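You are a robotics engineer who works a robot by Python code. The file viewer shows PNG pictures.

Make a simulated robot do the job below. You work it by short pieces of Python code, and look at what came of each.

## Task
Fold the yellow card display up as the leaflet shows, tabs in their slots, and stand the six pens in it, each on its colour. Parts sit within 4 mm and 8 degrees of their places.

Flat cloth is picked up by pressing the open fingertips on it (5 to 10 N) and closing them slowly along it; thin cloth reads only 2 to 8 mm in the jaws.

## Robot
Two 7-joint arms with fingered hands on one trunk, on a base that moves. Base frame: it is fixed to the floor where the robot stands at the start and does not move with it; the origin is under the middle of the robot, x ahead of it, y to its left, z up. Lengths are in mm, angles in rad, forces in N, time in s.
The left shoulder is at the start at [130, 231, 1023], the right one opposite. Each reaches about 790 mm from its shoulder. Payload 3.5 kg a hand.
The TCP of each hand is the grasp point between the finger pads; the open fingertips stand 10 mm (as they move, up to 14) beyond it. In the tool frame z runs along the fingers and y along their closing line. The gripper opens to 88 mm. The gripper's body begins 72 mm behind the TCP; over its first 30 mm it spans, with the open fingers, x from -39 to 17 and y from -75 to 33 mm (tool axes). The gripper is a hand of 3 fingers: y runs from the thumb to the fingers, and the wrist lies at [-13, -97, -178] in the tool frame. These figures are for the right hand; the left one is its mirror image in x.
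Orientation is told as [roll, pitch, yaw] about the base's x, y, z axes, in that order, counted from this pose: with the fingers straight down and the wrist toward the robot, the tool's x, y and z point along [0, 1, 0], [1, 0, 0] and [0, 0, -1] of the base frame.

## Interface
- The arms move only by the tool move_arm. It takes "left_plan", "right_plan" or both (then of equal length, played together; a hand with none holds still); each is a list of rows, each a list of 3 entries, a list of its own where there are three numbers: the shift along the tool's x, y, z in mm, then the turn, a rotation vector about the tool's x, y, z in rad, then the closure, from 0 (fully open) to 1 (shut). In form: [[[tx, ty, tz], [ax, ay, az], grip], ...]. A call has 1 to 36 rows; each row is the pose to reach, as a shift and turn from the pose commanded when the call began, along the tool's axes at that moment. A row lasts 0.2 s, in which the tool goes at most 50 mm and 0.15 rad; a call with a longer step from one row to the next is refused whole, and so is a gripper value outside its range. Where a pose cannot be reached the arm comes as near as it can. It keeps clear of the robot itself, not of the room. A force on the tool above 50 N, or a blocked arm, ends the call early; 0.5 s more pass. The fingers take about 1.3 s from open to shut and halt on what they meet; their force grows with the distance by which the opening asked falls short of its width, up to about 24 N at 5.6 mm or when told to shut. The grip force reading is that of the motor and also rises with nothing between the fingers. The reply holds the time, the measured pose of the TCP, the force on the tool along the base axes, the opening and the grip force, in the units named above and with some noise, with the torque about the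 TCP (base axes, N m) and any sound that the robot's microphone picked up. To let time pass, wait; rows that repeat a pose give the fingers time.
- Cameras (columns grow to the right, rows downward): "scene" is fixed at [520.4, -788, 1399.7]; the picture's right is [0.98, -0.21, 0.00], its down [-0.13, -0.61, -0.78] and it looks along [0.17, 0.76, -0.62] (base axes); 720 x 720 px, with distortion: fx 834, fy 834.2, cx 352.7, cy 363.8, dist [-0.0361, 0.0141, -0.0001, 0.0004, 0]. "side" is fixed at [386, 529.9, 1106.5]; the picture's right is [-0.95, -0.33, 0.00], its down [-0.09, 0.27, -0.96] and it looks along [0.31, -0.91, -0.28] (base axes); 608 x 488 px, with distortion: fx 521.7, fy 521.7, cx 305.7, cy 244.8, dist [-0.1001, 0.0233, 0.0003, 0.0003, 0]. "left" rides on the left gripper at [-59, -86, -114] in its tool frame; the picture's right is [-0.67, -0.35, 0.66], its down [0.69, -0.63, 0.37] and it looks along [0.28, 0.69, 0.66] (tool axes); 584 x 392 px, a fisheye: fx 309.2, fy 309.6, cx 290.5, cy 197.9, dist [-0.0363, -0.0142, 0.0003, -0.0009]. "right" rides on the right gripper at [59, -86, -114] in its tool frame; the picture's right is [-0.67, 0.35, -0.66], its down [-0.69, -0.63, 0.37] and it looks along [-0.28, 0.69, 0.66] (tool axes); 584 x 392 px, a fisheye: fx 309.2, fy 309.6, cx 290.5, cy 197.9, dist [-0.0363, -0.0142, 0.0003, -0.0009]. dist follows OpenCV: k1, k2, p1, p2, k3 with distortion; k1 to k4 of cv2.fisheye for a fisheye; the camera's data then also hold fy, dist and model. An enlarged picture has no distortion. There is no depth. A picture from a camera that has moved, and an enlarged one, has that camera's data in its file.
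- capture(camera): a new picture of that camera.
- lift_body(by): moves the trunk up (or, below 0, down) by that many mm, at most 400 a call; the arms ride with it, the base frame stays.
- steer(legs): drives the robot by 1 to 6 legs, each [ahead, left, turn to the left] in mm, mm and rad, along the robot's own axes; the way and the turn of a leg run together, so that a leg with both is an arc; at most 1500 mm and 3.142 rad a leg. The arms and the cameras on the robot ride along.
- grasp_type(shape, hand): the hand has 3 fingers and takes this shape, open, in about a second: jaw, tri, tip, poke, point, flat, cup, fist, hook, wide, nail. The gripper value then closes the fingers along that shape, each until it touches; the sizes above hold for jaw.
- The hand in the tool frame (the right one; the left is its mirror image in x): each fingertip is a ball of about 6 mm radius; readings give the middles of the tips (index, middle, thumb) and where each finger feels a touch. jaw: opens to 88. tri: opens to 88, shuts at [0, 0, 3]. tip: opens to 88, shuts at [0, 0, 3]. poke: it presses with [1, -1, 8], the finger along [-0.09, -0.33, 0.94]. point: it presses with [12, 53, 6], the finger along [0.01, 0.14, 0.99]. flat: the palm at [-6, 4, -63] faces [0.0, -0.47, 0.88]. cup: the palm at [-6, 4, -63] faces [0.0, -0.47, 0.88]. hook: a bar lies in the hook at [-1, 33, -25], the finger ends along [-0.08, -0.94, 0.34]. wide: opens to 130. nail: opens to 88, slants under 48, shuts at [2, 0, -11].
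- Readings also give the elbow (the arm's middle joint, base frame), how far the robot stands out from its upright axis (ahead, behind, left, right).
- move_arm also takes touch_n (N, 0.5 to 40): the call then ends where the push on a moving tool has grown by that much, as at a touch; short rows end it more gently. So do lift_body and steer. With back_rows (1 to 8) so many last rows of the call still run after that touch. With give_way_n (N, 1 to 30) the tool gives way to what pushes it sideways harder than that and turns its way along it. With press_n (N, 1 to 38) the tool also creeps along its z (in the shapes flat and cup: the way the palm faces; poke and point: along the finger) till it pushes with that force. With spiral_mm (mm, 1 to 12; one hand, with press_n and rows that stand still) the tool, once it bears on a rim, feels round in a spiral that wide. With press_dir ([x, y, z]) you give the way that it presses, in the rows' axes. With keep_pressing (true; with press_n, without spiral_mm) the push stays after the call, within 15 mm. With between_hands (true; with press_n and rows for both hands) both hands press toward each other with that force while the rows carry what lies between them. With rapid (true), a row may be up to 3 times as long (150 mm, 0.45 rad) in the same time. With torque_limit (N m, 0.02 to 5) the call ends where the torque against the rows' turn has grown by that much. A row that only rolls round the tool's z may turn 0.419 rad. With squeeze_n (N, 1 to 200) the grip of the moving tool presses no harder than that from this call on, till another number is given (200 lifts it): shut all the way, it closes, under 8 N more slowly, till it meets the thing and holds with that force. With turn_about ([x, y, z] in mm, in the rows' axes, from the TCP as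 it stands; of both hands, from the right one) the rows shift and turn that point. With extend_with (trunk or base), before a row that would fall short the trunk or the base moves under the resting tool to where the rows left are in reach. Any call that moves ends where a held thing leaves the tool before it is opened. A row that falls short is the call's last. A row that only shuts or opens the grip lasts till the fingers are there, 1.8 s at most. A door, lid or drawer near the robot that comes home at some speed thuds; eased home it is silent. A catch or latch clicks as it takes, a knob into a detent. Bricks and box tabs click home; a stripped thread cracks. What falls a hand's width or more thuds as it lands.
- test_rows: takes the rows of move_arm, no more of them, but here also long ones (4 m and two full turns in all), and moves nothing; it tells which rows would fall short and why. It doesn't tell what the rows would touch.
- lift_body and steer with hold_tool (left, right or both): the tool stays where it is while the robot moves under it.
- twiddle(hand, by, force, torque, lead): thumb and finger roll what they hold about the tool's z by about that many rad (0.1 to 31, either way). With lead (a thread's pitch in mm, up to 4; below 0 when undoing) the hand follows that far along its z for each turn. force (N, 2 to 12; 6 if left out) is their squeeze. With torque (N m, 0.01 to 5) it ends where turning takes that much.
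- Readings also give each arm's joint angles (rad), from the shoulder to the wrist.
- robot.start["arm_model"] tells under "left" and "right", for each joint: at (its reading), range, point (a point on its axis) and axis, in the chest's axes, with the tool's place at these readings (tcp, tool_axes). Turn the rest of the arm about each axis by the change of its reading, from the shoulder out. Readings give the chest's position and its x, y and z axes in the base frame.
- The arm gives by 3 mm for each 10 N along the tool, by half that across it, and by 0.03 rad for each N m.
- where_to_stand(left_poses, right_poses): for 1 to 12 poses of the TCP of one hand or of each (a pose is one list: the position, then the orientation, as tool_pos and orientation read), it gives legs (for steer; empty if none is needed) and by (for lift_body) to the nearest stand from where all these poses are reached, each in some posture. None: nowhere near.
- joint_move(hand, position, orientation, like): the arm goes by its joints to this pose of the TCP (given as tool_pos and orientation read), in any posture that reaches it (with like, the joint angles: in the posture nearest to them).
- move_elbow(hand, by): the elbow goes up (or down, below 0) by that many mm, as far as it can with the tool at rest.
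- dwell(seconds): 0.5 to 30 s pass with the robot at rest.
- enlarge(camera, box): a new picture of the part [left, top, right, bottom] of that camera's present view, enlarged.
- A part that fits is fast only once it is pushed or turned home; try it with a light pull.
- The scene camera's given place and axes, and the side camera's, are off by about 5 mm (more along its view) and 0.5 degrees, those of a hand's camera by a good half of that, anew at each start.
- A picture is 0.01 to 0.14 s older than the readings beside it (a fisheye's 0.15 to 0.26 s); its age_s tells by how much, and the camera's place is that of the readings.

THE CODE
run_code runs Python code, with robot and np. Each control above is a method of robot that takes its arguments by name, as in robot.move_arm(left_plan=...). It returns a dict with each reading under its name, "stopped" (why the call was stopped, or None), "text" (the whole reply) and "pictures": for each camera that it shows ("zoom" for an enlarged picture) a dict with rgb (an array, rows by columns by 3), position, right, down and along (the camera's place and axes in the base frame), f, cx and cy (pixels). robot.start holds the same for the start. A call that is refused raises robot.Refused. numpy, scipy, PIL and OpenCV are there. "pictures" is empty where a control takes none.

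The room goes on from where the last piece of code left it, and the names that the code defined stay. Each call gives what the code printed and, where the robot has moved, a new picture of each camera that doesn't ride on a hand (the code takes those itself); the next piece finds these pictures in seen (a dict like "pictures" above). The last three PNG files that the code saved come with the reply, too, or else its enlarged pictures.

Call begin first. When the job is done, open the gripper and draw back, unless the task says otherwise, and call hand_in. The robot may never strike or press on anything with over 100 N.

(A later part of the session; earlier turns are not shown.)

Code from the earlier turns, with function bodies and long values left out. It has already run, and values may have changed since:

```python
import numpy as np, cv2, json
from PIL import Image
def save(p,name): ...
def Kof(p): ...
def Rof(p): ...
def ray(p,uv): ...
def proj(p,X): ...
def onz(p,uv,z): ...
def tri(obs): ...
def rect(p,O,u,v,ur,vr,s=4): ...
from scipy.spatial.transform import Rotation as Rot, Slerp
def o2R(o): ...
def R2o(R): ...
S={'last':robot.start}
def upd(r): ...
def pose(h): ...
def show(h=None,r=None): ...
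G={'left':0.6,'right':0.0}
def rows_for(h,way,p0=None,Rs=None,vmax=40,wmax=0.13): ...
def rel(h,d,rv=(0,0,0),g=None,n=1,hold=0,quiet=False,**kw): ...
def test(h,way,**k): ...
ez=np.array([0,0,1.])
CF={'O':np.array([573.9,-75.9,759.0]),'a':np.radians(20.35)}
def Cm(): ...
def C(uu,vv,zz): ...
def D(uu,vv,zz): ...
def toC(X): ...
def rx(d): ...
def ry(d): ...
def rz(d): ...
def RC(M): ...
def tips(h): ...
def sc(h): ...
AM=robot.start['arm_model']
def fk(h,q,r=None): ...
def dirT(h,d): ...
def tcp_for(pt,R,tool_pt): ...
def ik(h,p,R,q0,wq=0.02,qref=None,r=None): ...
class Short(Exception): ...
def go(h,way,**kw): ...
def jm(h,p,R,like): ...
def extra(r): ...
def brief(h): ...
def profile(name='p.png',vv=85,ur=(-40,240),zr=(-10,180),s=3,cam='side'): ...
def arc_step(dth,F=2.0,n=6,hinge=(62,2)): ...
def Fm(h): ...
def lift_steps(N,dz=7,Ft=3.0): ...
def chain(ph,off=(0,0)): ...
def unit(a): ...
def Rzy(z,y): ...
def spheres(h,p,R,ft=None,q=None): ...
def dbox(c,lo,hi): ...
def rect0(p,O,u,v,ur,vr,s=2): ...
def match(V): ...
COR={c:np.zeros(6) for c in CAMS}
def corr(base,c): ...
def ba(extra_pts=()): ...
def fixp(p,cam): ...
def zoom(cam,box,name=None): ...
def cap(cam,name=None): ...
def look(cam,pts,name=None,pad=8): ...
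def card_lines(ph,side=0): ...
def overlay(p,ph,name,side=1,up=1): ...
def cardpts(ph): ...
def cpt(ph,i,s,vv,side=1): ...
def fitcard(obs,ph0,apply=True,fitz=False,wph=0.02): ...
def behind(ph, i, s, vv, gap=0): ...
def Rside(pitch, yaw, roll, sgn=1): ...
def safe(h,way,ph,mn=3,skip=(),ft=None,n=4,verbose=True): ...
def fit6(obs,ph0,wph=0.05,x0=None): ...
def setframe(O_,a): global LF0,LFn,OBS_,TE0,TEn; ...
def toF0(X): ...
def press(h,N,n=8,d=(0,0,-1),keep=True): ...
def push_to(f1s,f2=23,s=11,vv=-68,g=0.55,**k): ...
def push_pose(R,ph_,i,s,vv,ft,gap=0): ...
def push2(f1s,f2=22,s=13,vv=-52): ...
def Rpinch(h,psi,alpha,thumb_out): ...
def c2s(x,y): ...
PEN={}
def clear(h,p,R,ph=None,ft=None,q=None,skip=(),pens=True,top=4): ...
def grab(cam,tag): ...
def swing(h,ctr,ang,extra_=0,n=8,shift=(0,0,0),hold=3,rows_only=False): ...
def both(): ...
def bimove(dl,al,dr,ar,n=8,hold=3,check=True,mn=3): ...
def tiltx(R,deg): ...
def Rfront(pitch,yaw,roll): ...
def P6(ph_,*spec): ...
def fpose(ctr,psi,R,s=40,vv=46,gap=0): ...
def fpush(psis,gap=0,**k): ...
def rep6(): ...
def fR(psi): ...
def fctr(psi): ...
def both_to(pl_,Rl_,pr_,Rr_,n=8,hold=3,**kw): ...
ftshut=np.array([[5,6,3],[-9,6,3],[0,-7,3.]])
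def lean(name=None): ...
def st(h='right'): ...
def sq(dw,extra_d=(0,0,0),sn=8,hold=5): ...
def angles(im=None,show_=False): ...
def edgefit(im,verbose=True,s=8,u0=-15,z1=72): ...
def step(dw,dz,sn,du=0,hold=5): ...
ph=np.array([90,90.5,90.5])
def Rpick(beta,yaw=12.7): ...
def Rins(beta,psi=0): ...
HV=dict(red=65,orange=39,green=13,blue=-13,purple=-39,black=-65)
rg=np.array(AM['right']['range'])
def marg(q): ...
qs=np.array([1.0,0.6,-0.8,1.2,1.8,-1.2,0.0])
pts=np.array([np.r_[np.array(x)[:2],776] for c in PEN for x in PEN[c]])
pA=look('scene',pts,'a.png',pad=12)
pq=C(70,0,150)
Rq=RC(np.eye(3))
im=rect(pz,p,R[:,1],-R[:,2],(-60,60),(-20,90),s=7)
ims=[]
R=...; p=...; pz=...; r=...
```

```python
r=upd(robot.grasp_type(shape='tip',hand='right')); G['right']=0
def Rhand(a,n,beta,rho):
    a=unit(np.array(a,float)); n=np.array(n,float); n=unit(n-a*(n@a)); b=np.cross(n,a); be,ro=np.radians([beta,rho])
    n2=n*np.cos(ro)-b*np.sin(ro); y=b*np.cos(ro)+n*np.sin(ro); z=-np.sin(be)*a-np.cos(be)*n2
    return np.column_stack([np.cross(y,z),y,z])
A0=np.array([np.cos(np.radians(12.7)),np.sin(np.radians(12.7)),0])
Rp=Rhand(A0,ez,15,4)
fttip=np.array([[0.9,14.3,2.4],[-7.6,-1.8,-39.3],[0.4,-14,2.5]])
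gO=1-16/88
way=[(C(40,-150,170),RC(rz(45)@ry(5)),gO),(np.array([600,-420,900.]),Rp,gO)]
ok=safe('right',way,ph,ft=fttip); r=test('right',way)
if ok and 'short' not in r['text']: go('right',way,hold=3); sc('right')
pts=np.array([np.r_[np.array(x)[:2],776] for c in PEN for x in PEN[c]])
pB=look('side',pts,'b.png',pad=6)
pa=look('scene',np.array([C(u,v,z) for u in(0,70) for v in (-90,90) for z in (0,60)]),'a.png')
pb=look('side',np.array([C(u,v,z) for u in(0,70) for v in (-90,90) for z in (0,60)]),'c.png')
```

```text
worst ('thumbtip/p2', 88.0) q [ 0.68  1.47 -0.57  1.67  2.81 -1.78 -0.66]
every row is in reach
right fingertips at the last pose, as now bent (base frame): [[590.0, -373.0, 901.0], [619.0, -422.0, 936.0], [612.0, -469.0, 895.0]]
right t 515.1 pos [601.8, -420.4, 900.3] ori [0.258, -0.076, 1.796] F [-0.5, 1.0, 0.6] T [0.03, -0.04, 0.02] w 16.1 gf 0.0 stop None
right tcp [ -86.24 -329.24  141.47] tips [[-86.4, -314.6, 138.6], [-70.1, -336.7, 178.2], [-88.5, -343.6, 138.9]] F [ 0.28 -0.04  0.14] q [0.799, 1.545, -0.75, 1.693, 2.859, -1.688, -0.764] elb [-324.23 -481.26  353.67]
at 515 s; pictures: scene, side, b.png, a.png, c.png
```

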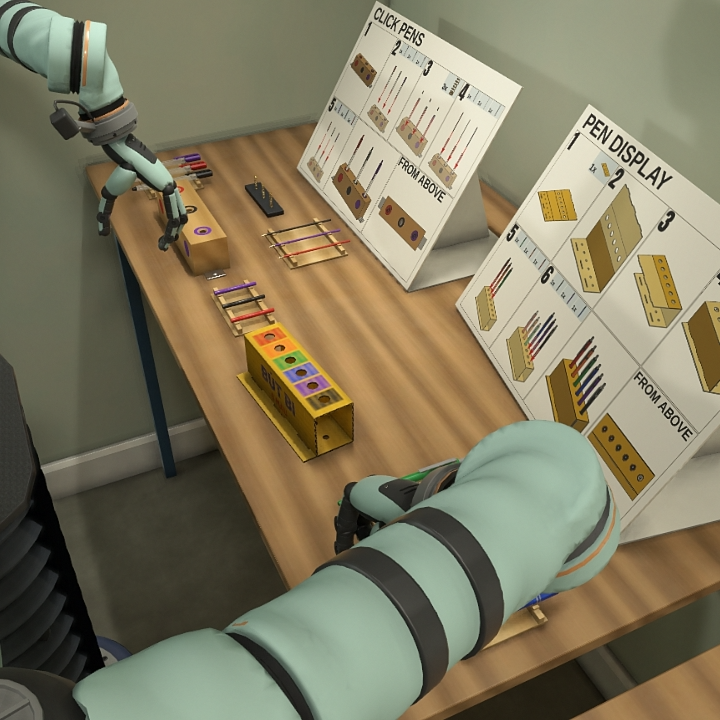

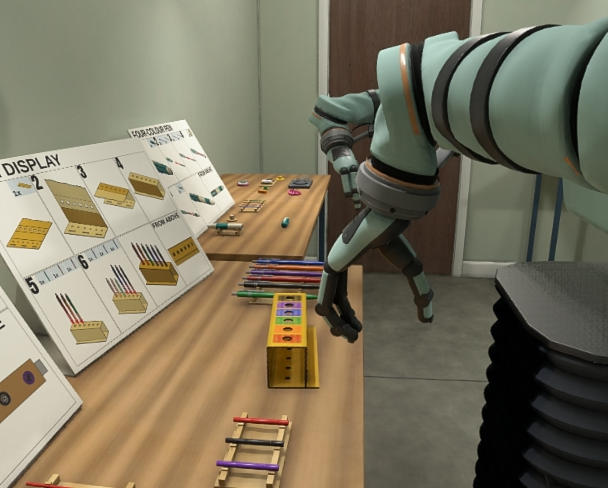

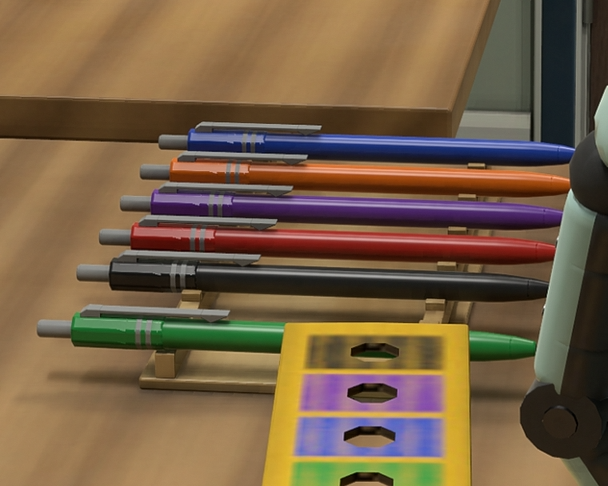

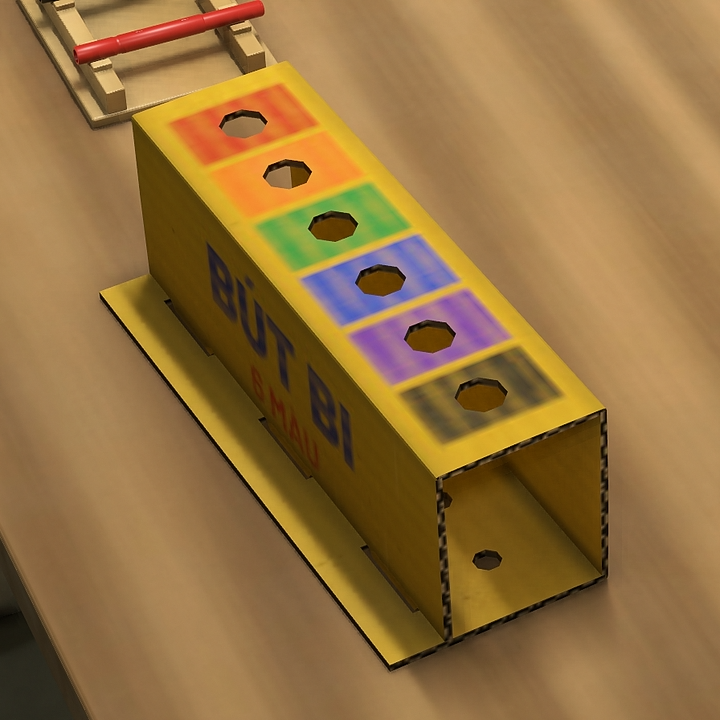

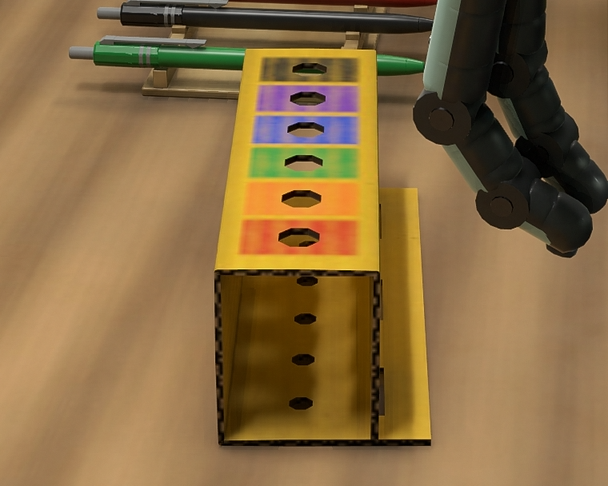

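```python
sc_pts=dict(green=((39,222),(404,96)),black=((94,320),(469,182)),red=((135,390),(519,243)),purple=((181,464),(571,310)),orange=((228,543),(628,379)),blue=((278,628),(688,453)))
sd_btn=dict(green=(38,327),black=(78,272),red=(100,236),purple=(121,203),orange=(141,171),blue=(160,141))
PEN2={}
for c in sc_pts:
    X,res=tri([(pA,sc_pts[c][1]),(pB,sd_btn[c])]); 
    o,d=ray(pA,sc_pts[c][0]); T=o+d*(X[2]-o[2])/d[2]
    PEN2[c]=(T,X); print(c,T.round(1),X.round(1),res,'len %.1f yaw %.1f'%(np.linalg.norm(X-T),np.degrees(np.arctan2(*(X-T)[[1,0]]))))
hs=dict(red=((243,124),(299,237)),orange=((287,174),(302,199)),green=((333,226),(304,163)),blue=((380,280),(306,129)),purple=((430,336),(308,98)),black=((481,394),(310,68)))
HOLE={}
for c,(a_,b_) in hs.items():
    X,res=tri([(pa,a_),(pb,b_)]); HOLE[c]=X; print(c,toC(X),res)
obs=[(pa,(0,0,85,1),(100,292)),(pa,(0,0,-85,1),(390,665)),(pa,(2,46.8,85,-1),(132,115)),(pa,(2,46.8,-85,-1),(437,477)),(pa,(2,-0.8,-85,-1),(605,409)),(pa,(2,-0.8,85,-1),(286,61)),
(pb,(0,0,85,1),(431,440)),(pb,(0,0,-85,1),(417,188)),(pb,(2,-0.8,85,-1),(215,270)),(pb,(2,46.8,85,-1),(380,270)),(pb,(2,-0.8,-85,-1),(244,49)),(pb,(2,46.8,-85,-1),(376,48)),(pb,(0,62.8,85,-1),(219,445))]
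ph=fitcard(obs,np.array([90,90.5,90.5]),apply=True,fitz=True)
for c in HOLE: print(c,toC(HOLE[c]))
print(CF); print(COR)
pr=cap('right','r.png')
```

```text
green [ 624.4 -239.2  775.7] [ 766.8 -208.1  775.7] [0.3, 0.3] len 145.8 yaw 12.3
black [ 633.8 -285.3  775.5] [ 775.9 -253.5  775.5] [0.4, 0.4] len 145.6 yaw 12.6
red [ 640.6 -316.4  775.8] [ 783.  -284.2  775.8] [0.4, 0.4] len 146.0 yaw 12.7
purple [ 648.2 -347.1  775.6] [ 790.  -315.3  775.6] [0.2, 0.2] len 145.3 yaw 12.7
orange [ 655.2 -378.2  775.8] [ 797.2 -346.4  775.8] [0.4, 0.4] len 145.6 yaw 12.6
blue [ 662.1 -409.6  776. ] [ 804.4 -377.6  776. ] [0.5, 0.5] len 145.8 yaw 12.7
red [38.2  65.89 57.75] [0.3, 0.3]
orange [38.03 40.16 57.7 ] [0.4, 0.4]
green [38.   14.22 57.77] [0.4, 0.4]
blue [ 37.84 -11.74  57.97] [0.3, 0.3]
purple [ 37.81 -37.69  58.  ] [0.4, 0.4]
black [ 37.61 -63.72  58.34] [0.4, 0.4]
shift [-0.94  1.17 -0.61] yaw 19.07 ph [90.15 90.22 90.5 ] res [0.89 0.81 0.93 0.63 0.4  0.43 0.2  0.39 0.57 0.29 0.51 0.21 0.95]
red [39.   64.8  58.36]
orange [38.89 39.07 58.31]
green [38.91 13.14 58.38]
blue [ 38.8  -12.83  58.58]
purple [ 38.83 -38.78  58.61]
black [ 38.68 -64.81  58.95]
{'O': array([573.75, -80.31, 758.22]), 'a': np.float64(0.3328804443287885)}
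{'scene': array([ 4.4 , -0.37,  4.51, -0.  , -0.01,  0.  ]), 'side': array([ 1.7 ,  0.41, -2.58,  0.  ,  0.01,  0.  ]), 'left': array([ 2.14,  1.03, -0.1 ,  0.  ,  0.  ,  0.  ]), 'right': array([-1.39,  1.97, -1.73, -0.  ,  0.  , -0.  ])}
at 515 s; pictures: r.png
```

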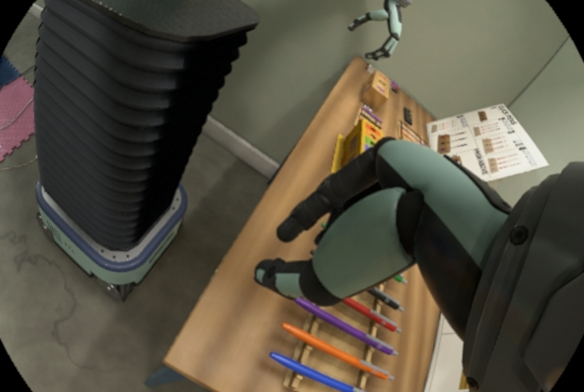

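```python
ZP=775.7; GL=80; TP=np.array([0.6,0,2.5])
def gpt(c):
    T,X=PEN2[c]; a=unit(X-T); p=T+a*GL; p[2]=ZP; return p,a
def ov(p,name=None,lines=(),pts=(),hands=('right',),up=1):
    im=np.ascontiguousarray(p['rgb']).copy()
    if up!=1: im=cv2.resize(im,None,fx=up,fy=up,interpolation=cv2.INTER_CUBIC)
    P_=lambda X:(proj(p,np.atleast_2d(X))+.5)*up-.5
    for a_,b_ in lines:
        uv=P_(np.array([a_+(b_-a_)*t for t in np.linspace(0,1,20)])); cv2.polylines(im,[np.round(uv*16).astype(np.int32)],False,(255,255,255),1,cv2.LINE_AA,4)
    for X in pts:
        uv=P_(X)[0]; cv2.drawMarker(im,tuple(int(round(k)) for k in uv),(0,255,255),cv2.MARKER_CROSS,12,1)
    for h in hands:
        pp,R=pose(h)
        for i in (0,2):
            X=pp+R@np.array(S['last'][h+'_fingertips'][i]); uv=P_(X)[0]; rr=6*p['f']*up/((X-p['position'])@p['along'])
            cv2.circle(im,tuple(int(round(k*16)) for k in uv),int(rr*16),(255,0,0),1,cv2.LINE_AA,4)
    if name: Image.fromarray(im).save(name)
    return im
def box3(X,r): return np.array([X+r*np.array([i,j,k]) for i in(-1,1) for j in (-1,1) for k in (-1,1)])
def hover(c,rho,h=22):
    p,a=gpt(c); R=Rhand(a,ez,15,rho); return tcp_for(p,R,TP)+[0,0,h],R
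ph_,Rp=hover('red',4)
way=[(ph_+[0,0,60],Rp,gO),(ph_,Rp,gO)]
r=test('right',way)
if 'short' not in r['text']: go('right',way,hold=4); sc('right')
g0,a=gpt('red')
pr=look('right',box3(g0+[0,0,10],32)); ov(pr,'r.png',lines=[PEN2[c] for c in PEN2],pts=[g0])
ps=look('side',box3(g0+[0,0,10],45)); ov(ps,'s.png',lines=[PEN2[c] for c in PEN2],pts=[g0]);
```

```text
every row is in reach
right fingertips at the last pose, as now bent (base frame): [[714.0, -285.0, 796.0], [737.0, -300.0, 835.0], [722.0, -312.0, 796.0]]
right t 517.4 pos [718.1, -298.8, 798.2] ori [0.257, -0.07, 1.795] F [-0.3, 0.5, 0.0] T [0.01, 0.03, -0.02] w 16.1 gf 0.2 stop None
right tcp [  65.03 -253.66   39.98] tips [[64.8, -239.0, 37.0], [81.2, -260.8, 76.7], [62.8, -268.1, 37.5]] F [-0.12  0.12 -0.22] q [1.101, 0.869, -0.885, 0.981, 2.573, -1.798, -0.766] elb [-174.81 -377.81  257.98]
at 517 s; pictures: scene, side, r.png, s.png
```

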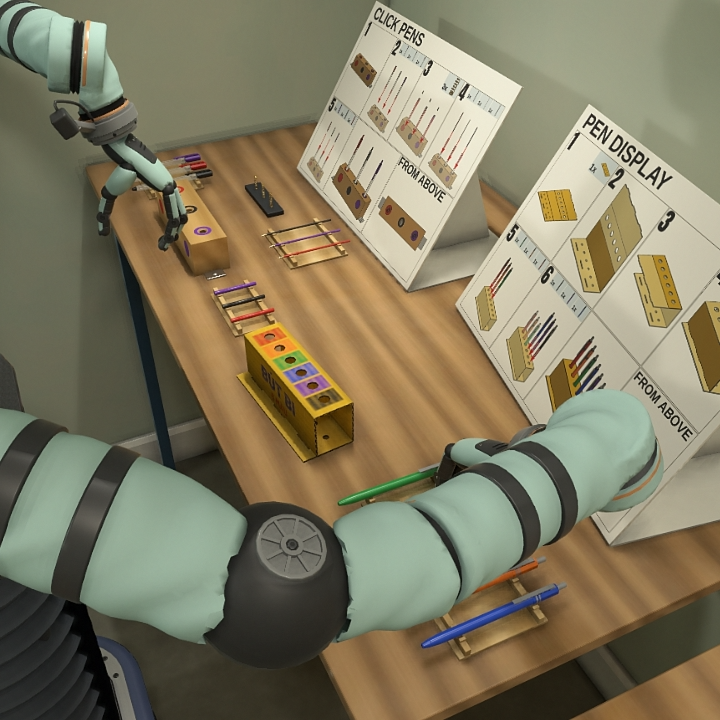

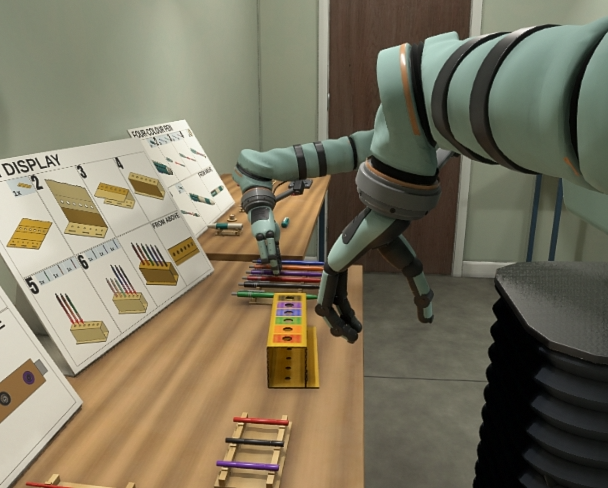

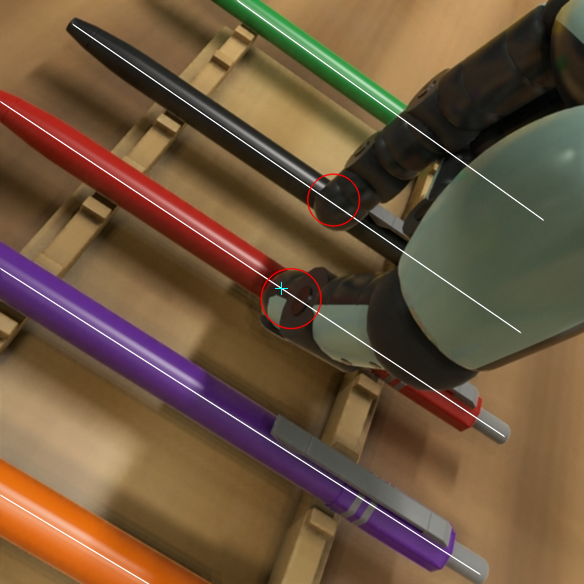

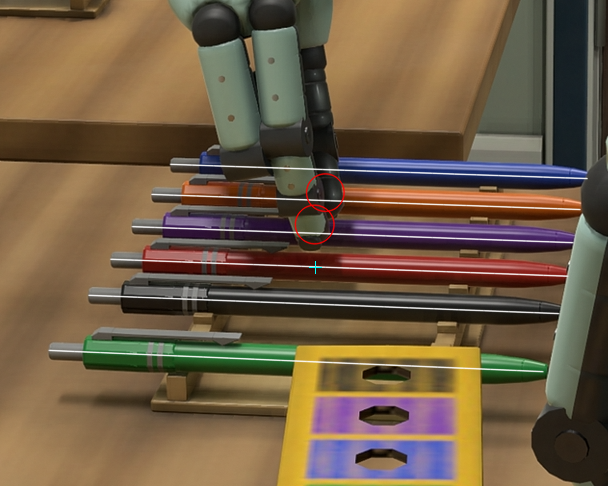

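```python
bL=np.cross(ez,a)
r=rel('right',bL*0.7+np.array([0,0,-22]),n=6,hold=3,touch_n=2); brief('right')
pr=look('right',box3(g0,28)); ov(pr,'r.png',lines=[PEN2[c] for c in PEN2],pts=[g0])
ps=look('side',box3(g0+[0,0,10],45)); ov(ps,'s.png',lines=[PEN2[c] for c in PEN2],pts=[g0]);
p,R=pose('right'); print(R.T@(g0-p))
```

```text
right t 519.4 pos [719.8, -296.8, 777.4] ori [0.257, -0.07, 1.795] F [0.4, 0.5, 0.4] T [-0.02, 0.0, 0.01] w 16.1 gf 0.0 stop None
r tcp [  67.29 -252.33   19.18] tip0 [  67.11 -237.68   16.21] F [-0.19 -0.06  0.1 ] w 16.1 touch None press None
[ 1.12 -1.73  1.93]
at 519 s; pictures: scene, side, r.png, s.png
```

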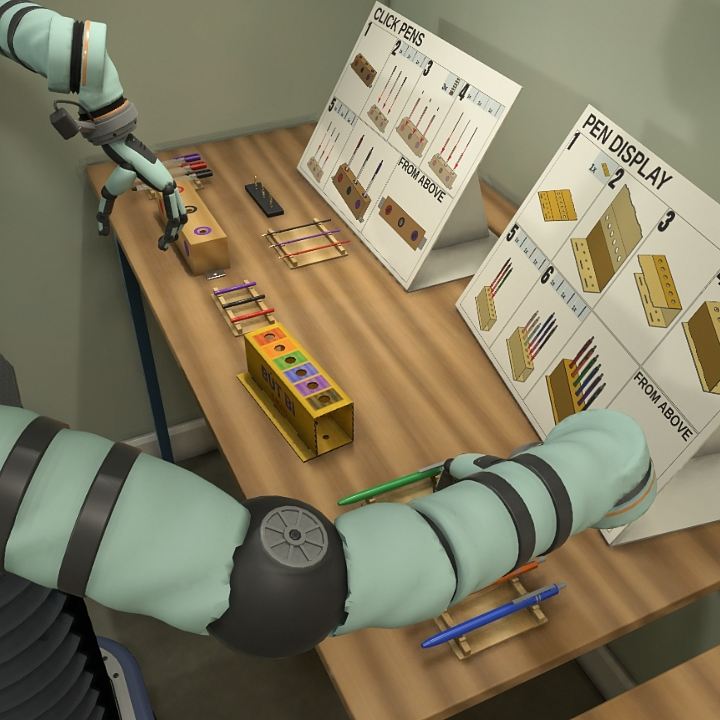

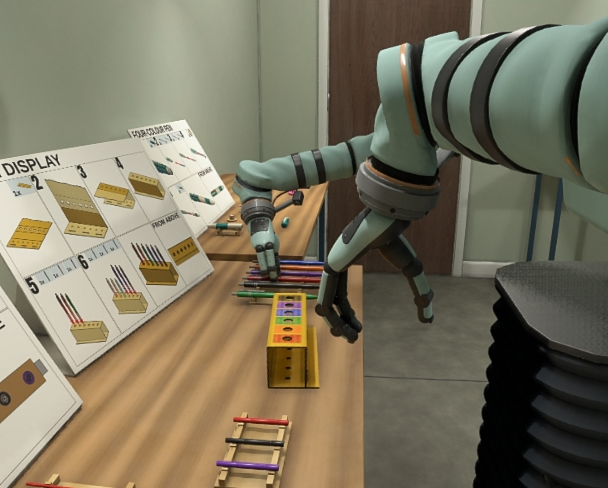

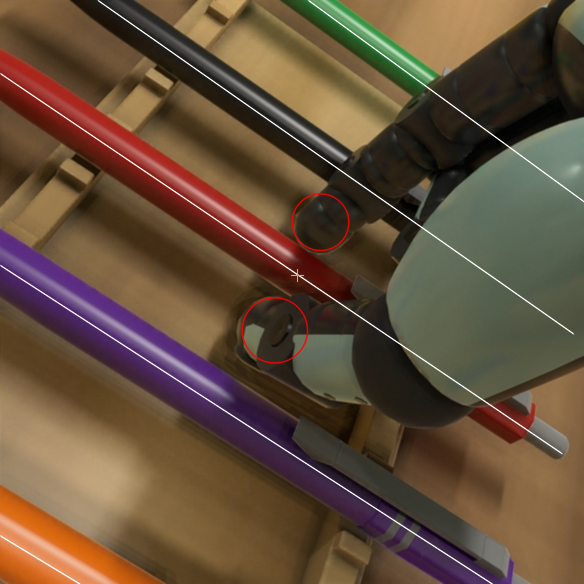

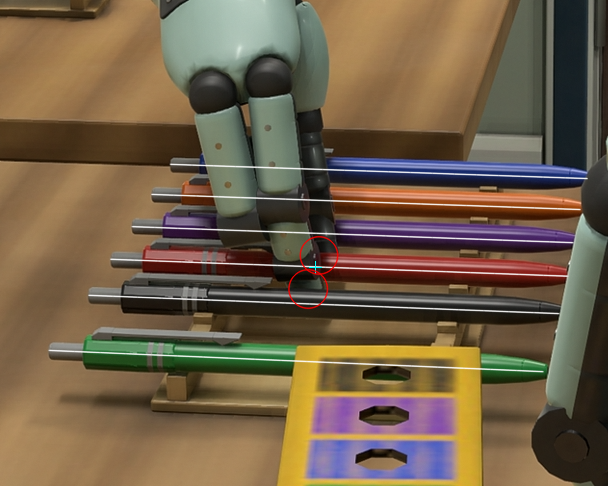

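```python
r=rel('right',(0,0,0),g=1,n=1,hold=3,squeeze_n=10); brief('right'); print(r['right_fingertips'])
r=rel('right',(0,0,32),n=4,hold=3); brief('right'); print(r['right_fingertips'])
p,R=pose('right')
pr=look('right',np.array([p-a*85,p+a*70,p+[0,0,15],p-[0,0,15]])); ov(pr,'r.png',lines=[(p+R@TP-a*80,p+R@TP+a*66)])
ps=look('side',box3(g0+[0,0,20],60)); ov(ps,'s.png',lines=[(p+R@TP-a*80,p+R@TP+a*66)]);
```

```text
right t 521.3 pos [719.8, -296.9, 777.3] ori [0.257, -0.07, 1.795] F [-0.8, 0.9, -0.2] T [-0.01, -0.03, -0.01] w 0.0 gf 4.9 stop None
r tcp [  67.25 -252.42   19.08] tip0 [  64.53 -249.62   16.42] F [ 0.03 -0.07  0.03] w 0.0 touch [[2.4, 1.9, -12.8], None, [1.2, -7.0, -14.5]] press None
[[2.2, 2.3, 3.5], [-6.3, -1.8, -48.4], [-0.2, -6.1, 2.0]]
right t 522.9 pos [719.5, -297.7, 808.6] ori [0.257, -0.07, 1.795] F [-0.3, -0.4, 0.0] T [-0.02, -0.01, -0.02] w 0.0 gf 4.4 stop None
r tcp [  66.71 -253.08   50.38] tip0 [  63.98 -250.28   47.72] F [0.21 0.13 0.12] w 0.0 touch [[3.1, 2.0, -11.8], None, [1.4, -8.3, -14.1]] press None
[[2.2, 2.3, 3.5], [-7.0, -1.0, -47.2], [-1.0, -6.4, 2.8]]
at 523 s; pictures: scene, side, r.png, s.png
```

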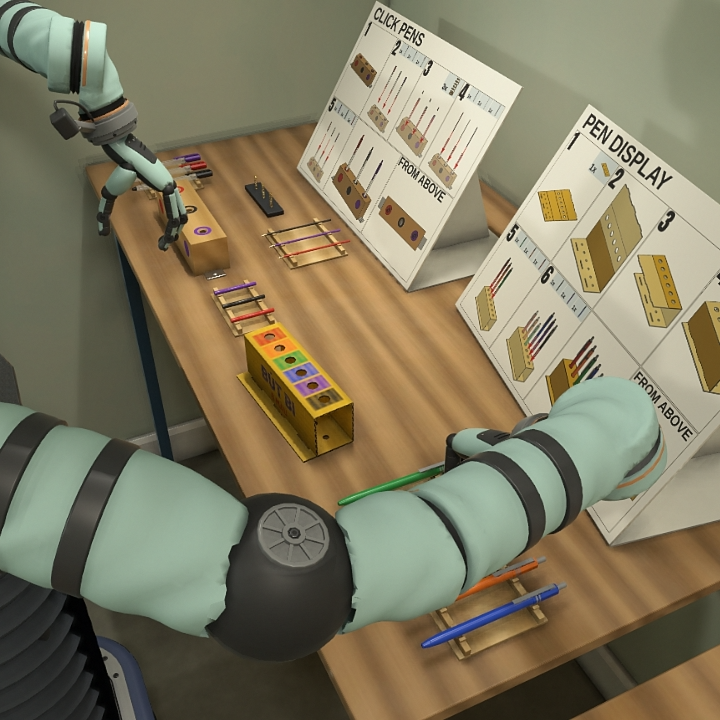

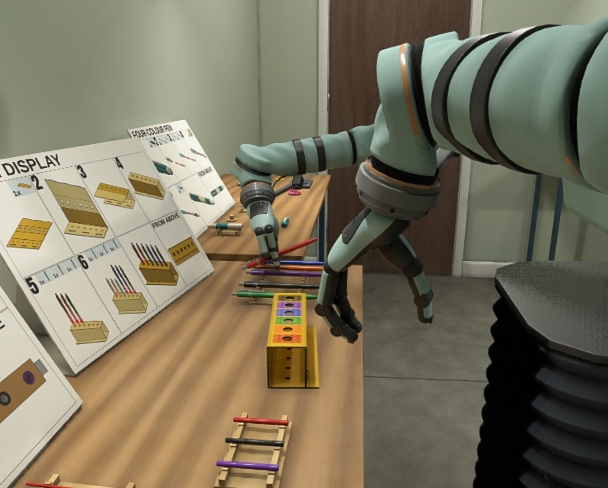

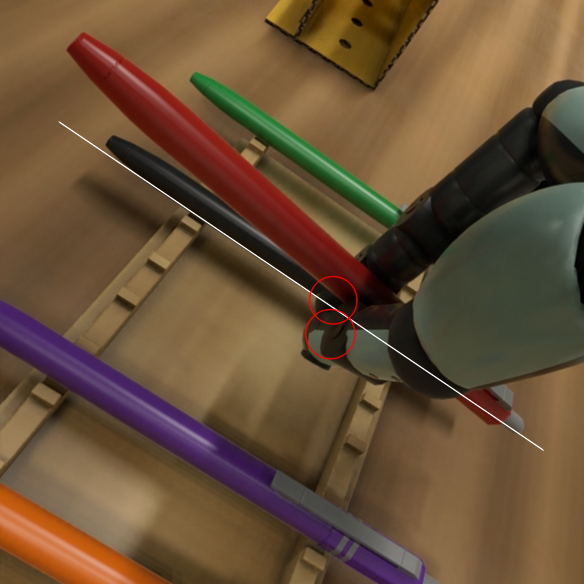

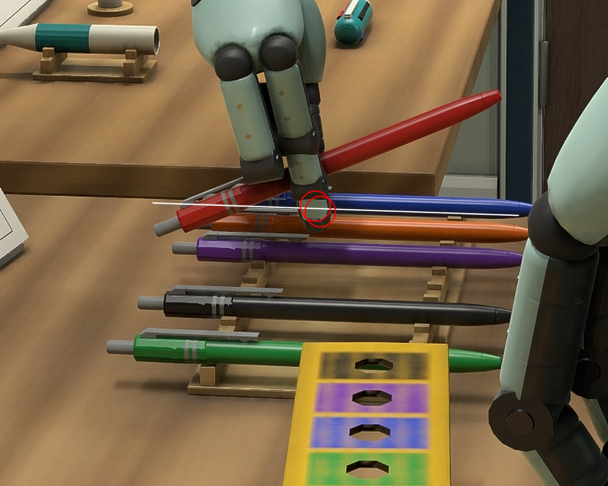

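```python
Tt,r1=tri([(pr,(75,42)),(ps,(499,96))]); Bt,r2=tri([(pr,(520,425)),(ps,(155,230))])
p,R=pose('right'); print(Tt,Bt,r1,r2,np.linalg.norm(Tt-Bt))
tT,tB=R.T@(Tt-p),R.T@(Bt-p); at=unit(tB-tT); print('tool',tT.round(1),tB.round(1),at.round(3))
s_=(2-tT[0])/at[0]; print('grip at',s_,(tT+at*s_).round(1))
ap=unit(Bt-Tt); print('pen pitch',np.degrees(np.arcsin(ap[2])),'yaw',np.degrees(np.arctan2(ap[1],ap[0])))
pz=look('right',box3(p+R@np.array([0,0,-8.]),16),'r.png')
pz2=look('right',box3(PEN2['red'][0]+a*30,22),'r2.png')
pz3=look('side',box3(p-a*(-15),35),'s.png')
```

```text
[ 653.83 -331.37  849.04] [ 778.13 -274.77  798.13] [0.2, 0.2] [0.3, 0.3] 145.76040145664976
tool [ 79.7 -15.4 -22.1] [-63.    8.6  -5.1] [-0.98  0.16  0.12]
grip at 79.36510188401778 [  2.   -2.3 -12.8]
pen pitch -20.443402152789332 yaw 24.4805112482768
at 523 s; pictures: r.png, r2.png, s.png
```

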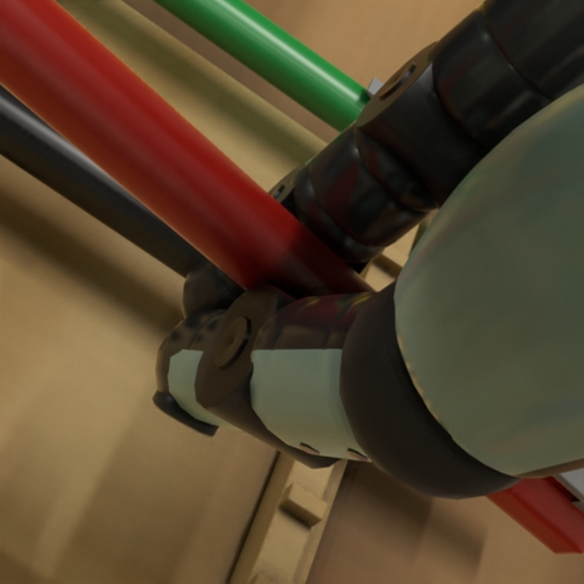

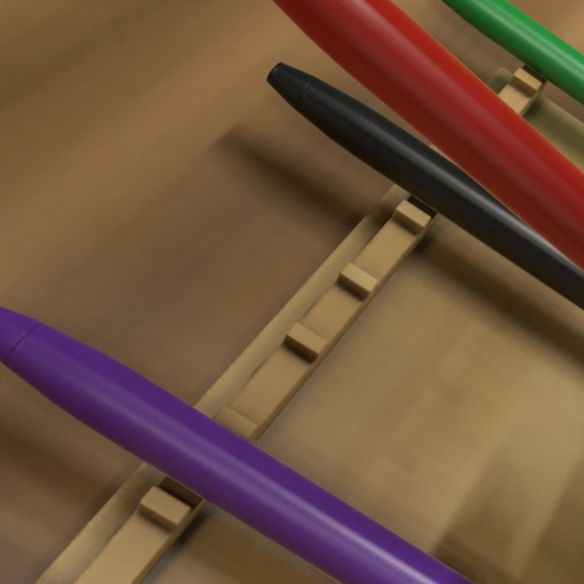

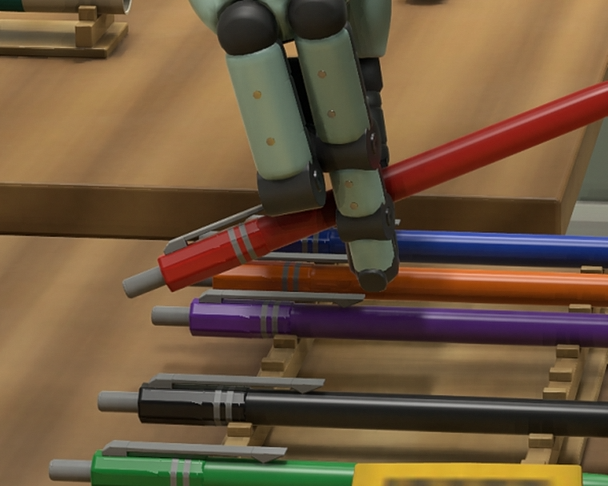

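```python
def minrot(a_,b_):
    a_,b_=unit(a_),unit(b_); c=np.cross(a_,b_); s=np.linalg.norm(c)
    return np.eye(3) if s<1e-9 else Rot.from_rotvec(c/s*np.arctan2(s,a_@b_)).as_matrix()
p,R=pose('right'); gt=tT+at*s_
a_h=unit(np.r_[a[:2],0]); a_des=a_h*np.cos(np.radians(18))-ez*np.sin(np.radians(18))
ap=R@at; yawd=np.arctan2(a_h[1],a_h[0])-np.arctan2(ap[1],ap[0])
R1=Rot.from_rotvec(ez*yawd).as_matrix()@R; R1=minrot(R1@at,a_des)@R1
Gp=PEN2['red'][0]+a_h*80.5; Gp[2]=786.5
p1=Gp-R1@gt
go('right',[(p1+[0,0,30],R1,1)],hold=1,quiet=True)
go('right',[(p1+[0,0,7],R1,1)],vmax=8,hold=4,touch_n=2); brief('right')
p,R=pose('right'); ln=(p+R@tT,p+R@tB)
pr=look('right',np.array([p-a*85,p+a*70,p+[0,0,40],p-[0,0,15]])); ov(pr,'r.png',lines=[PEN2['red'],PEN2['black'],PEN2['purple'],ln])
ps=look('side',box3(g0+[0,0,15],60)); ov(ps,'s.png',lines=[PEN2['red'],ln]);
```

```text
right t 525.8 pos [718.5, -295.1, 779.9] ori [0.212, -0.08, 1.593] F [0.0, -0.1, 0.2] T [0.01, -0.01, -0.01] w 0.0 gf 4.5 stop None
r tcp [  66.61 -250.3    21.68] tip0 [  66.43 -247.95   19.58] F [-0.05  0.01  0.07] w 0.0 touch [[2.3, 1.9, -12.7], None, [0.6, -7.6, -14.3]] press None
at 526 s; pictures: scene, side, r.png, s.png
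```

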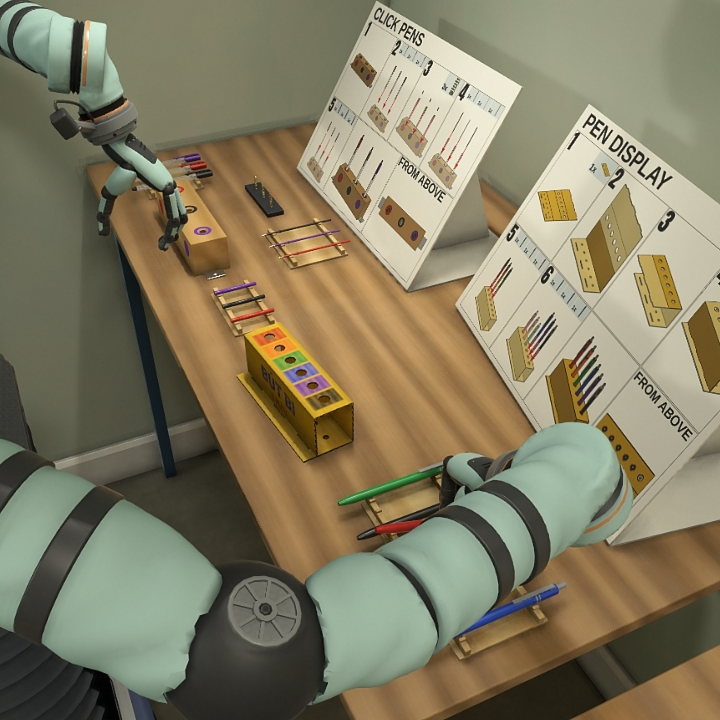

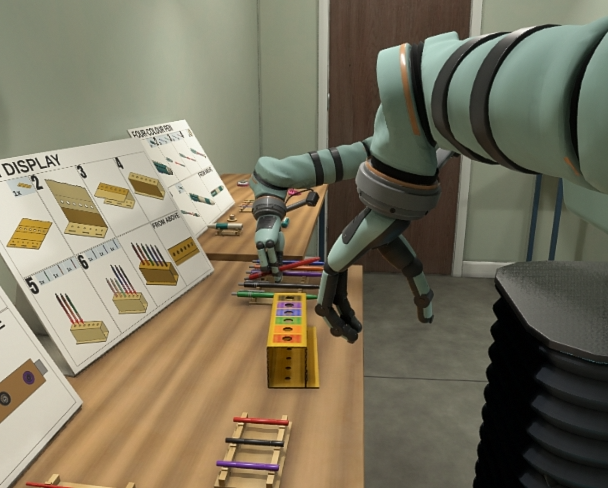

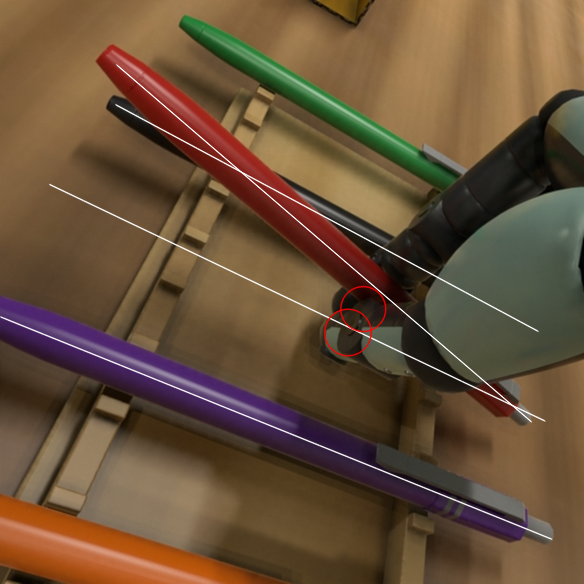

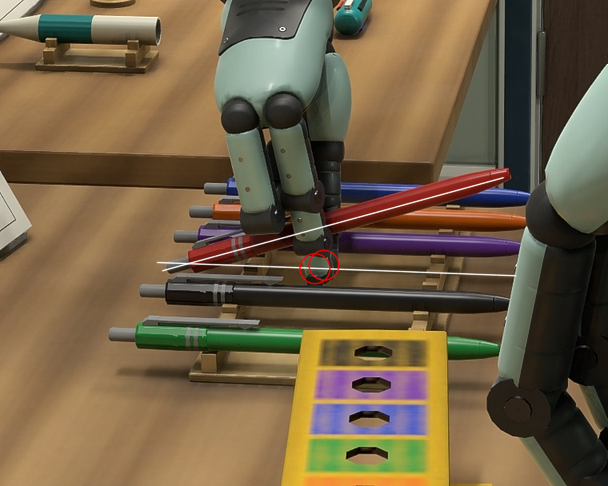

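```python
r=rel('right',(0,0,-7),n=4,hold=2,touch_n=1.5); brief('right')
p,R=pose('right')
rows=[]
for i in range(1,15): rows.append([[0,0,0],[0,0,0],1-(13/88)*i/14])
for i in range(1,5): rows.append([(R.T@np.array([0,0,1.2*i])).tolist(),[0,0,0],1-(13+0.75*i)/88])
rows+=[rows[-1]]*3
r=upd(robot.move_arm(right_plan=rows)); G['right']=rows[-1][2]; extra(r); brief('right'); print(r['stopped'],r['right_fingertips'])
p,R=pose('right')
pr=look('right',np.array([p-a*85,p+a*70,p+[0,0,40],p-[0,0,15]])); ov(pr,'r.png',lines=[PEN2['red'],PEN2['black'],PEN2['purple']])
ps=look('side',box3(g0+[0,0,15],60)); ov(ps,'s.png',lines=[PEN2['red']]);
```

```text
right t 527.4 pos [716.6, -295.2, 775.1] ori [0.212, -0.078, 1.593] F [0.8, 0.0, 0.7] T [-0.03, 0.02, 0.01] w 0.0 gf 3.9 stop stopped in row 5 (right hand): the force on the tool changed by as much as was asked; the commanded pose now lies on the row's line, as far along as the tool got
  > stopped in row 5 (right hand): the force on the tool changed by as much as was asked; the commanded pose now lies on the row's line, as far along as the tool got
r tcp [  64.79 -249.77   16.88] tip0 [  64.6  -247.43   14.78] F [ 0.76 -0.26  0.7 ] w 0.0 touch [[2.0, 2.2, -13.2], None, [1.5, -8.6, -14.0]] press None
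r tcp [  65.24 -251.83   21.48] tip0 [  68.3  -239.28   19.63] F [ 0.03 -0.02 -0.32] w 13.4 touch None press None
None [[0.3, 12.7, 3.0], [-7.7, -2.5, -40.4], [0.1, -13.8, 2.9]]
at 533 s; pictures: scene, side, r.png, s.png
```

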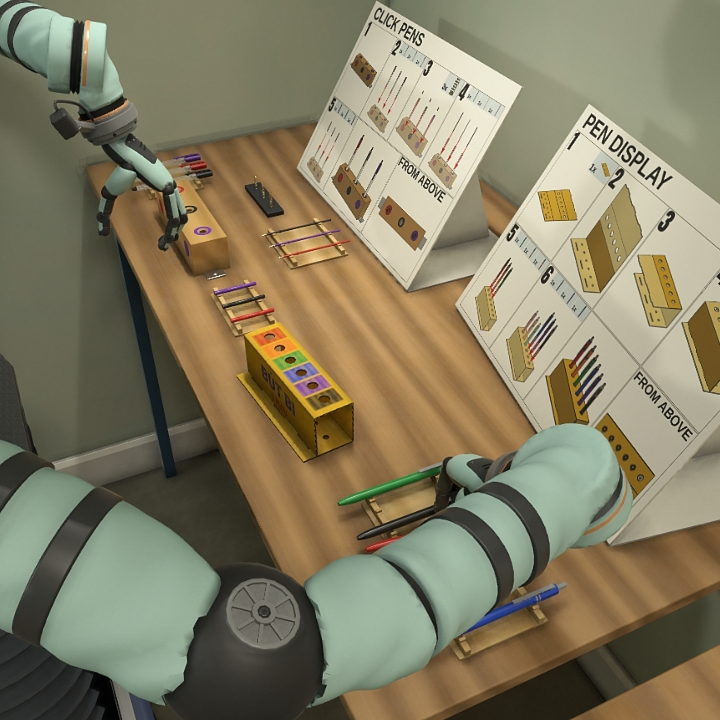

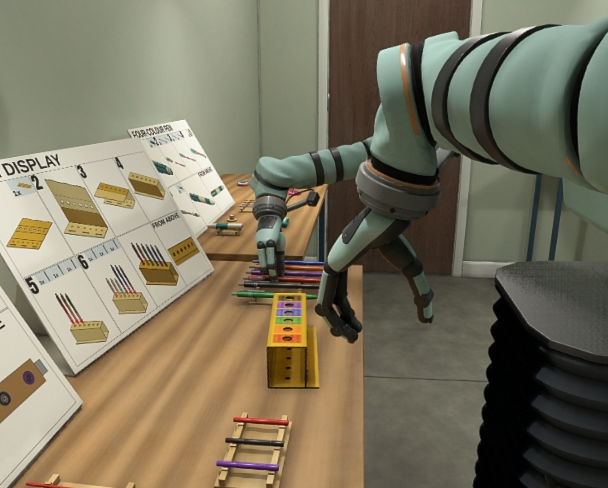

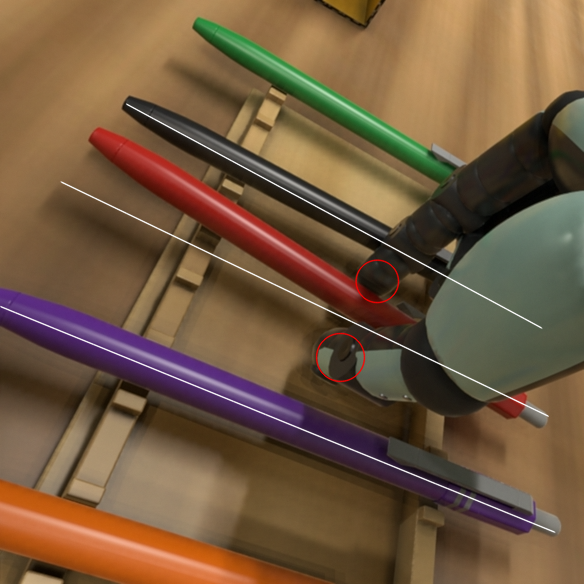

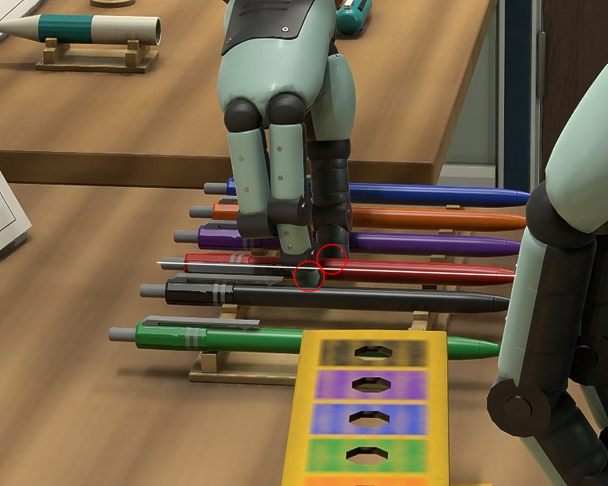

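```python
r=rel('right',(0,0,18),n=4,hold=1,quiet=True)
ph_,Rp=hover('red',4,h=24)
go('right',[(ph_,Rp,gO)],hold=4); brief('right')
p,R=pose('right')
pr=look('right',np.array([g0-a*88,g0+a*72,g0+[0,0,20],g0-[0,0,15]])); ov(pr,'r.png',lines=[PEN2['black'],PEN2['purple']])
ps=look('side',np.array([g0-a*85,g0+a*72,g0+[0,0,40],g0-[0,0,25]]),pad=3); ov(ps,'s.png',lines=[PEN2['black'],PEN2['purple']]); print(pr['rgb'].shape,ps['rgb'].shape)
```

```text
right t 535.2 pos [720.3, -296.5, 801.2] ori [0.261, -0.068, 1.792] F [-0.1, 0.7, 0.2] T [-0.01, 0.0, 0.0] w 13.4 gf 0.2 stop None
r tcp [  67.86 -252.21   42.98] tip0 [  68.23 -239.31   41.02] F [ 0.16 -0.3  -0.43] w 13.4 touch None press None
(584, 584, 3) (486, 608, 3)
at 535 s; pictures: scene, side, r.png, s.png
```

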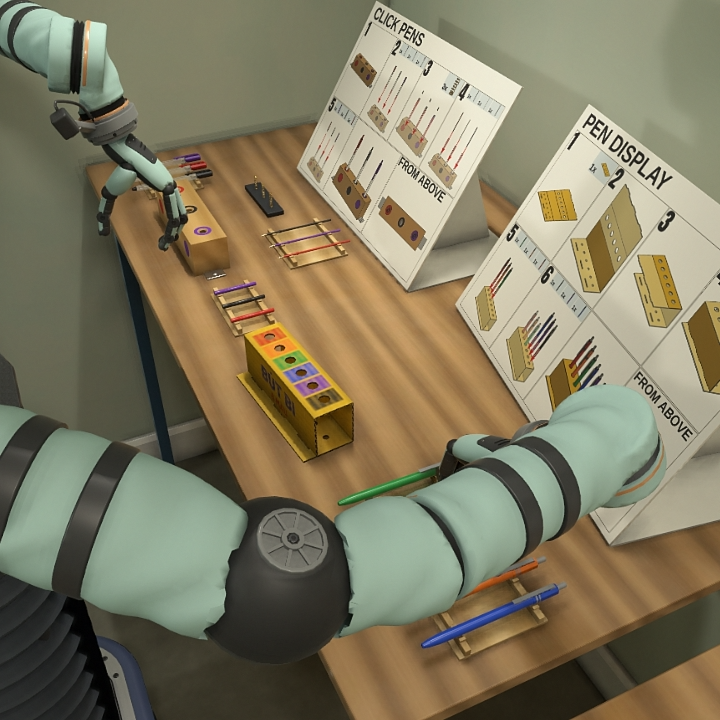

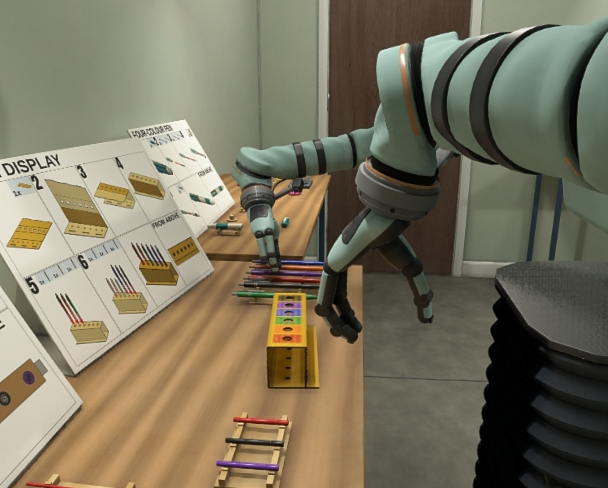

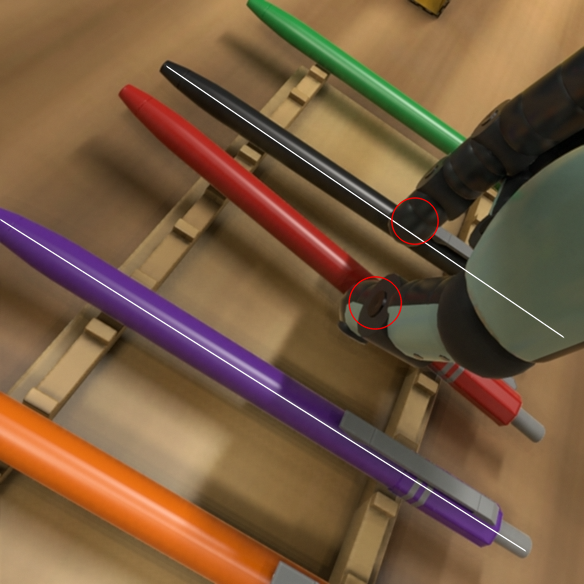

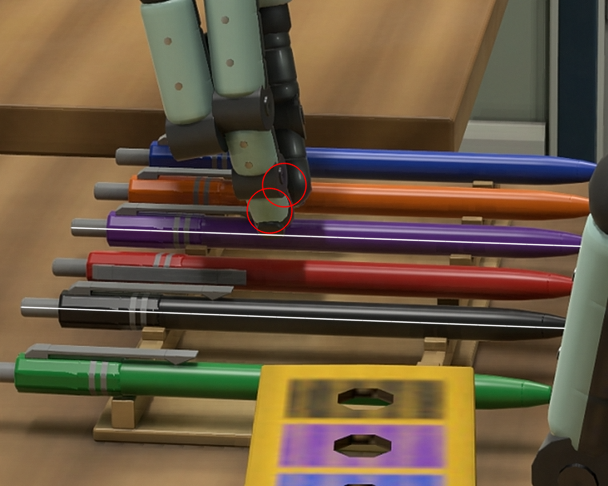

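```python
Bt,r2=tri([(pr,(540,435)),(ps,(53,267))])
o,d=ray(pr,(124,91))
from scipy.optimize import brentq
o2,d2=ray(ps,(555,287))
def miss(t):
    T=o+d*t; ax=unit(Bt-T); n=unit(np.cross(ax,d2)); return (o2-T)@n
t=brentq(miss,100,260); Tt=o+d*t
print(Bt,r2,Tt,np.linalg.norm(Bt-Tt),PEN2['red'])
ar=unit(Bt-Tt); print('pitch',np.degrees(np.arcsin(ar[2])),'yaw',np.degrees(np.arctan2(ar[1],ar[0])))
gr=Tt+ar*79; print(gr, 'lateral to black',(PEN2['black'][0]-gr)@bL,'purple',(PEN2['purple'][0]-gr)@bL)
# insertion poses with the hand from the right
for psi in (60,75,85):
    n_=Cm()@rz(psi)@np.array([-1,0,0]); Ri=Rhand(ez,n_,15,0)
    for z in (80,155):
        q,e,ea,pts_=ik('right',C(39,65,z),Ri,np.array(S['last']['right_joint angles'])); print(psi,z,q.round(2),round(e,1),clear('right',C(39,65,z),Ri,ph,ft=fttip,q=q,top=4))
```

```text
[ 782.28 -286.5   774.41] [0.1, 0.1] [ 637.62 -304.04  779.49] 145.81425008984752 (array([ 640.59, -316.35,  775.8 ]), array([ 783.01, -284.17,  775.8 ]))
pitch -1.9958971305433761 yaw 6.912510787568938
[ 716.   -294.53  776.74] lateral to black 27.137066567640858 purple -36.34654816330798
60 80 [ 0.72  0.28 -0.46  1.42  2.22 -1.51 -2.28] 0.0 [('camera/p2', -12.0), ('camera/p1', -11.0), ('camera/p3', 13.0), ('indextip/p2', 14.0)]
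60 155 [ 0.79  0.32 -0.42  1.58  2.21 -1.51 -2.05] 0.0 [('camera/p2', 44.0), ('camera/p1', 45.0), ('camera/p3', 54.0), ('indextip/p2', 89.0)]
75 80 [ 0.89  0.24 -0.47  1.12  2.48 -1.88 -2.3 ] 0.0 [('camera/p1', 7.0), ('camera/p2', 8.0), ('indextip/p2', 14.0), ('thumbtip/p2', 14.0)]
75 155 [ 0.94  0.28 -0.43  1.31  2.51 -1.86 -2.09] 0.0 [('camera/p1', 51.0), ('camera/p2', 51.0), ('camera/p3', 79.0), ('indextip/p2', 89.0)]
85 80 [ 1.03  0.18 -0.5   0.87  2.66 -2.15 -2.29] 0.0 [('indextip/p2', 14.0), ('thumbtip/p2', 14.0), ('index/p2', 15.0), ('index/p3', 15.0)]
85 155 [ 1.06  0.24 -0.46  1.09  2.72 -2.12 -2.08] 0.0 [('camera/p1', 65.0), ('camera/p2', 65.0), ('indextip/p2', 89.0), ('thumbtip/p2', 89.0)]
at 535 s; pictures: none, as the robot has not moved
```

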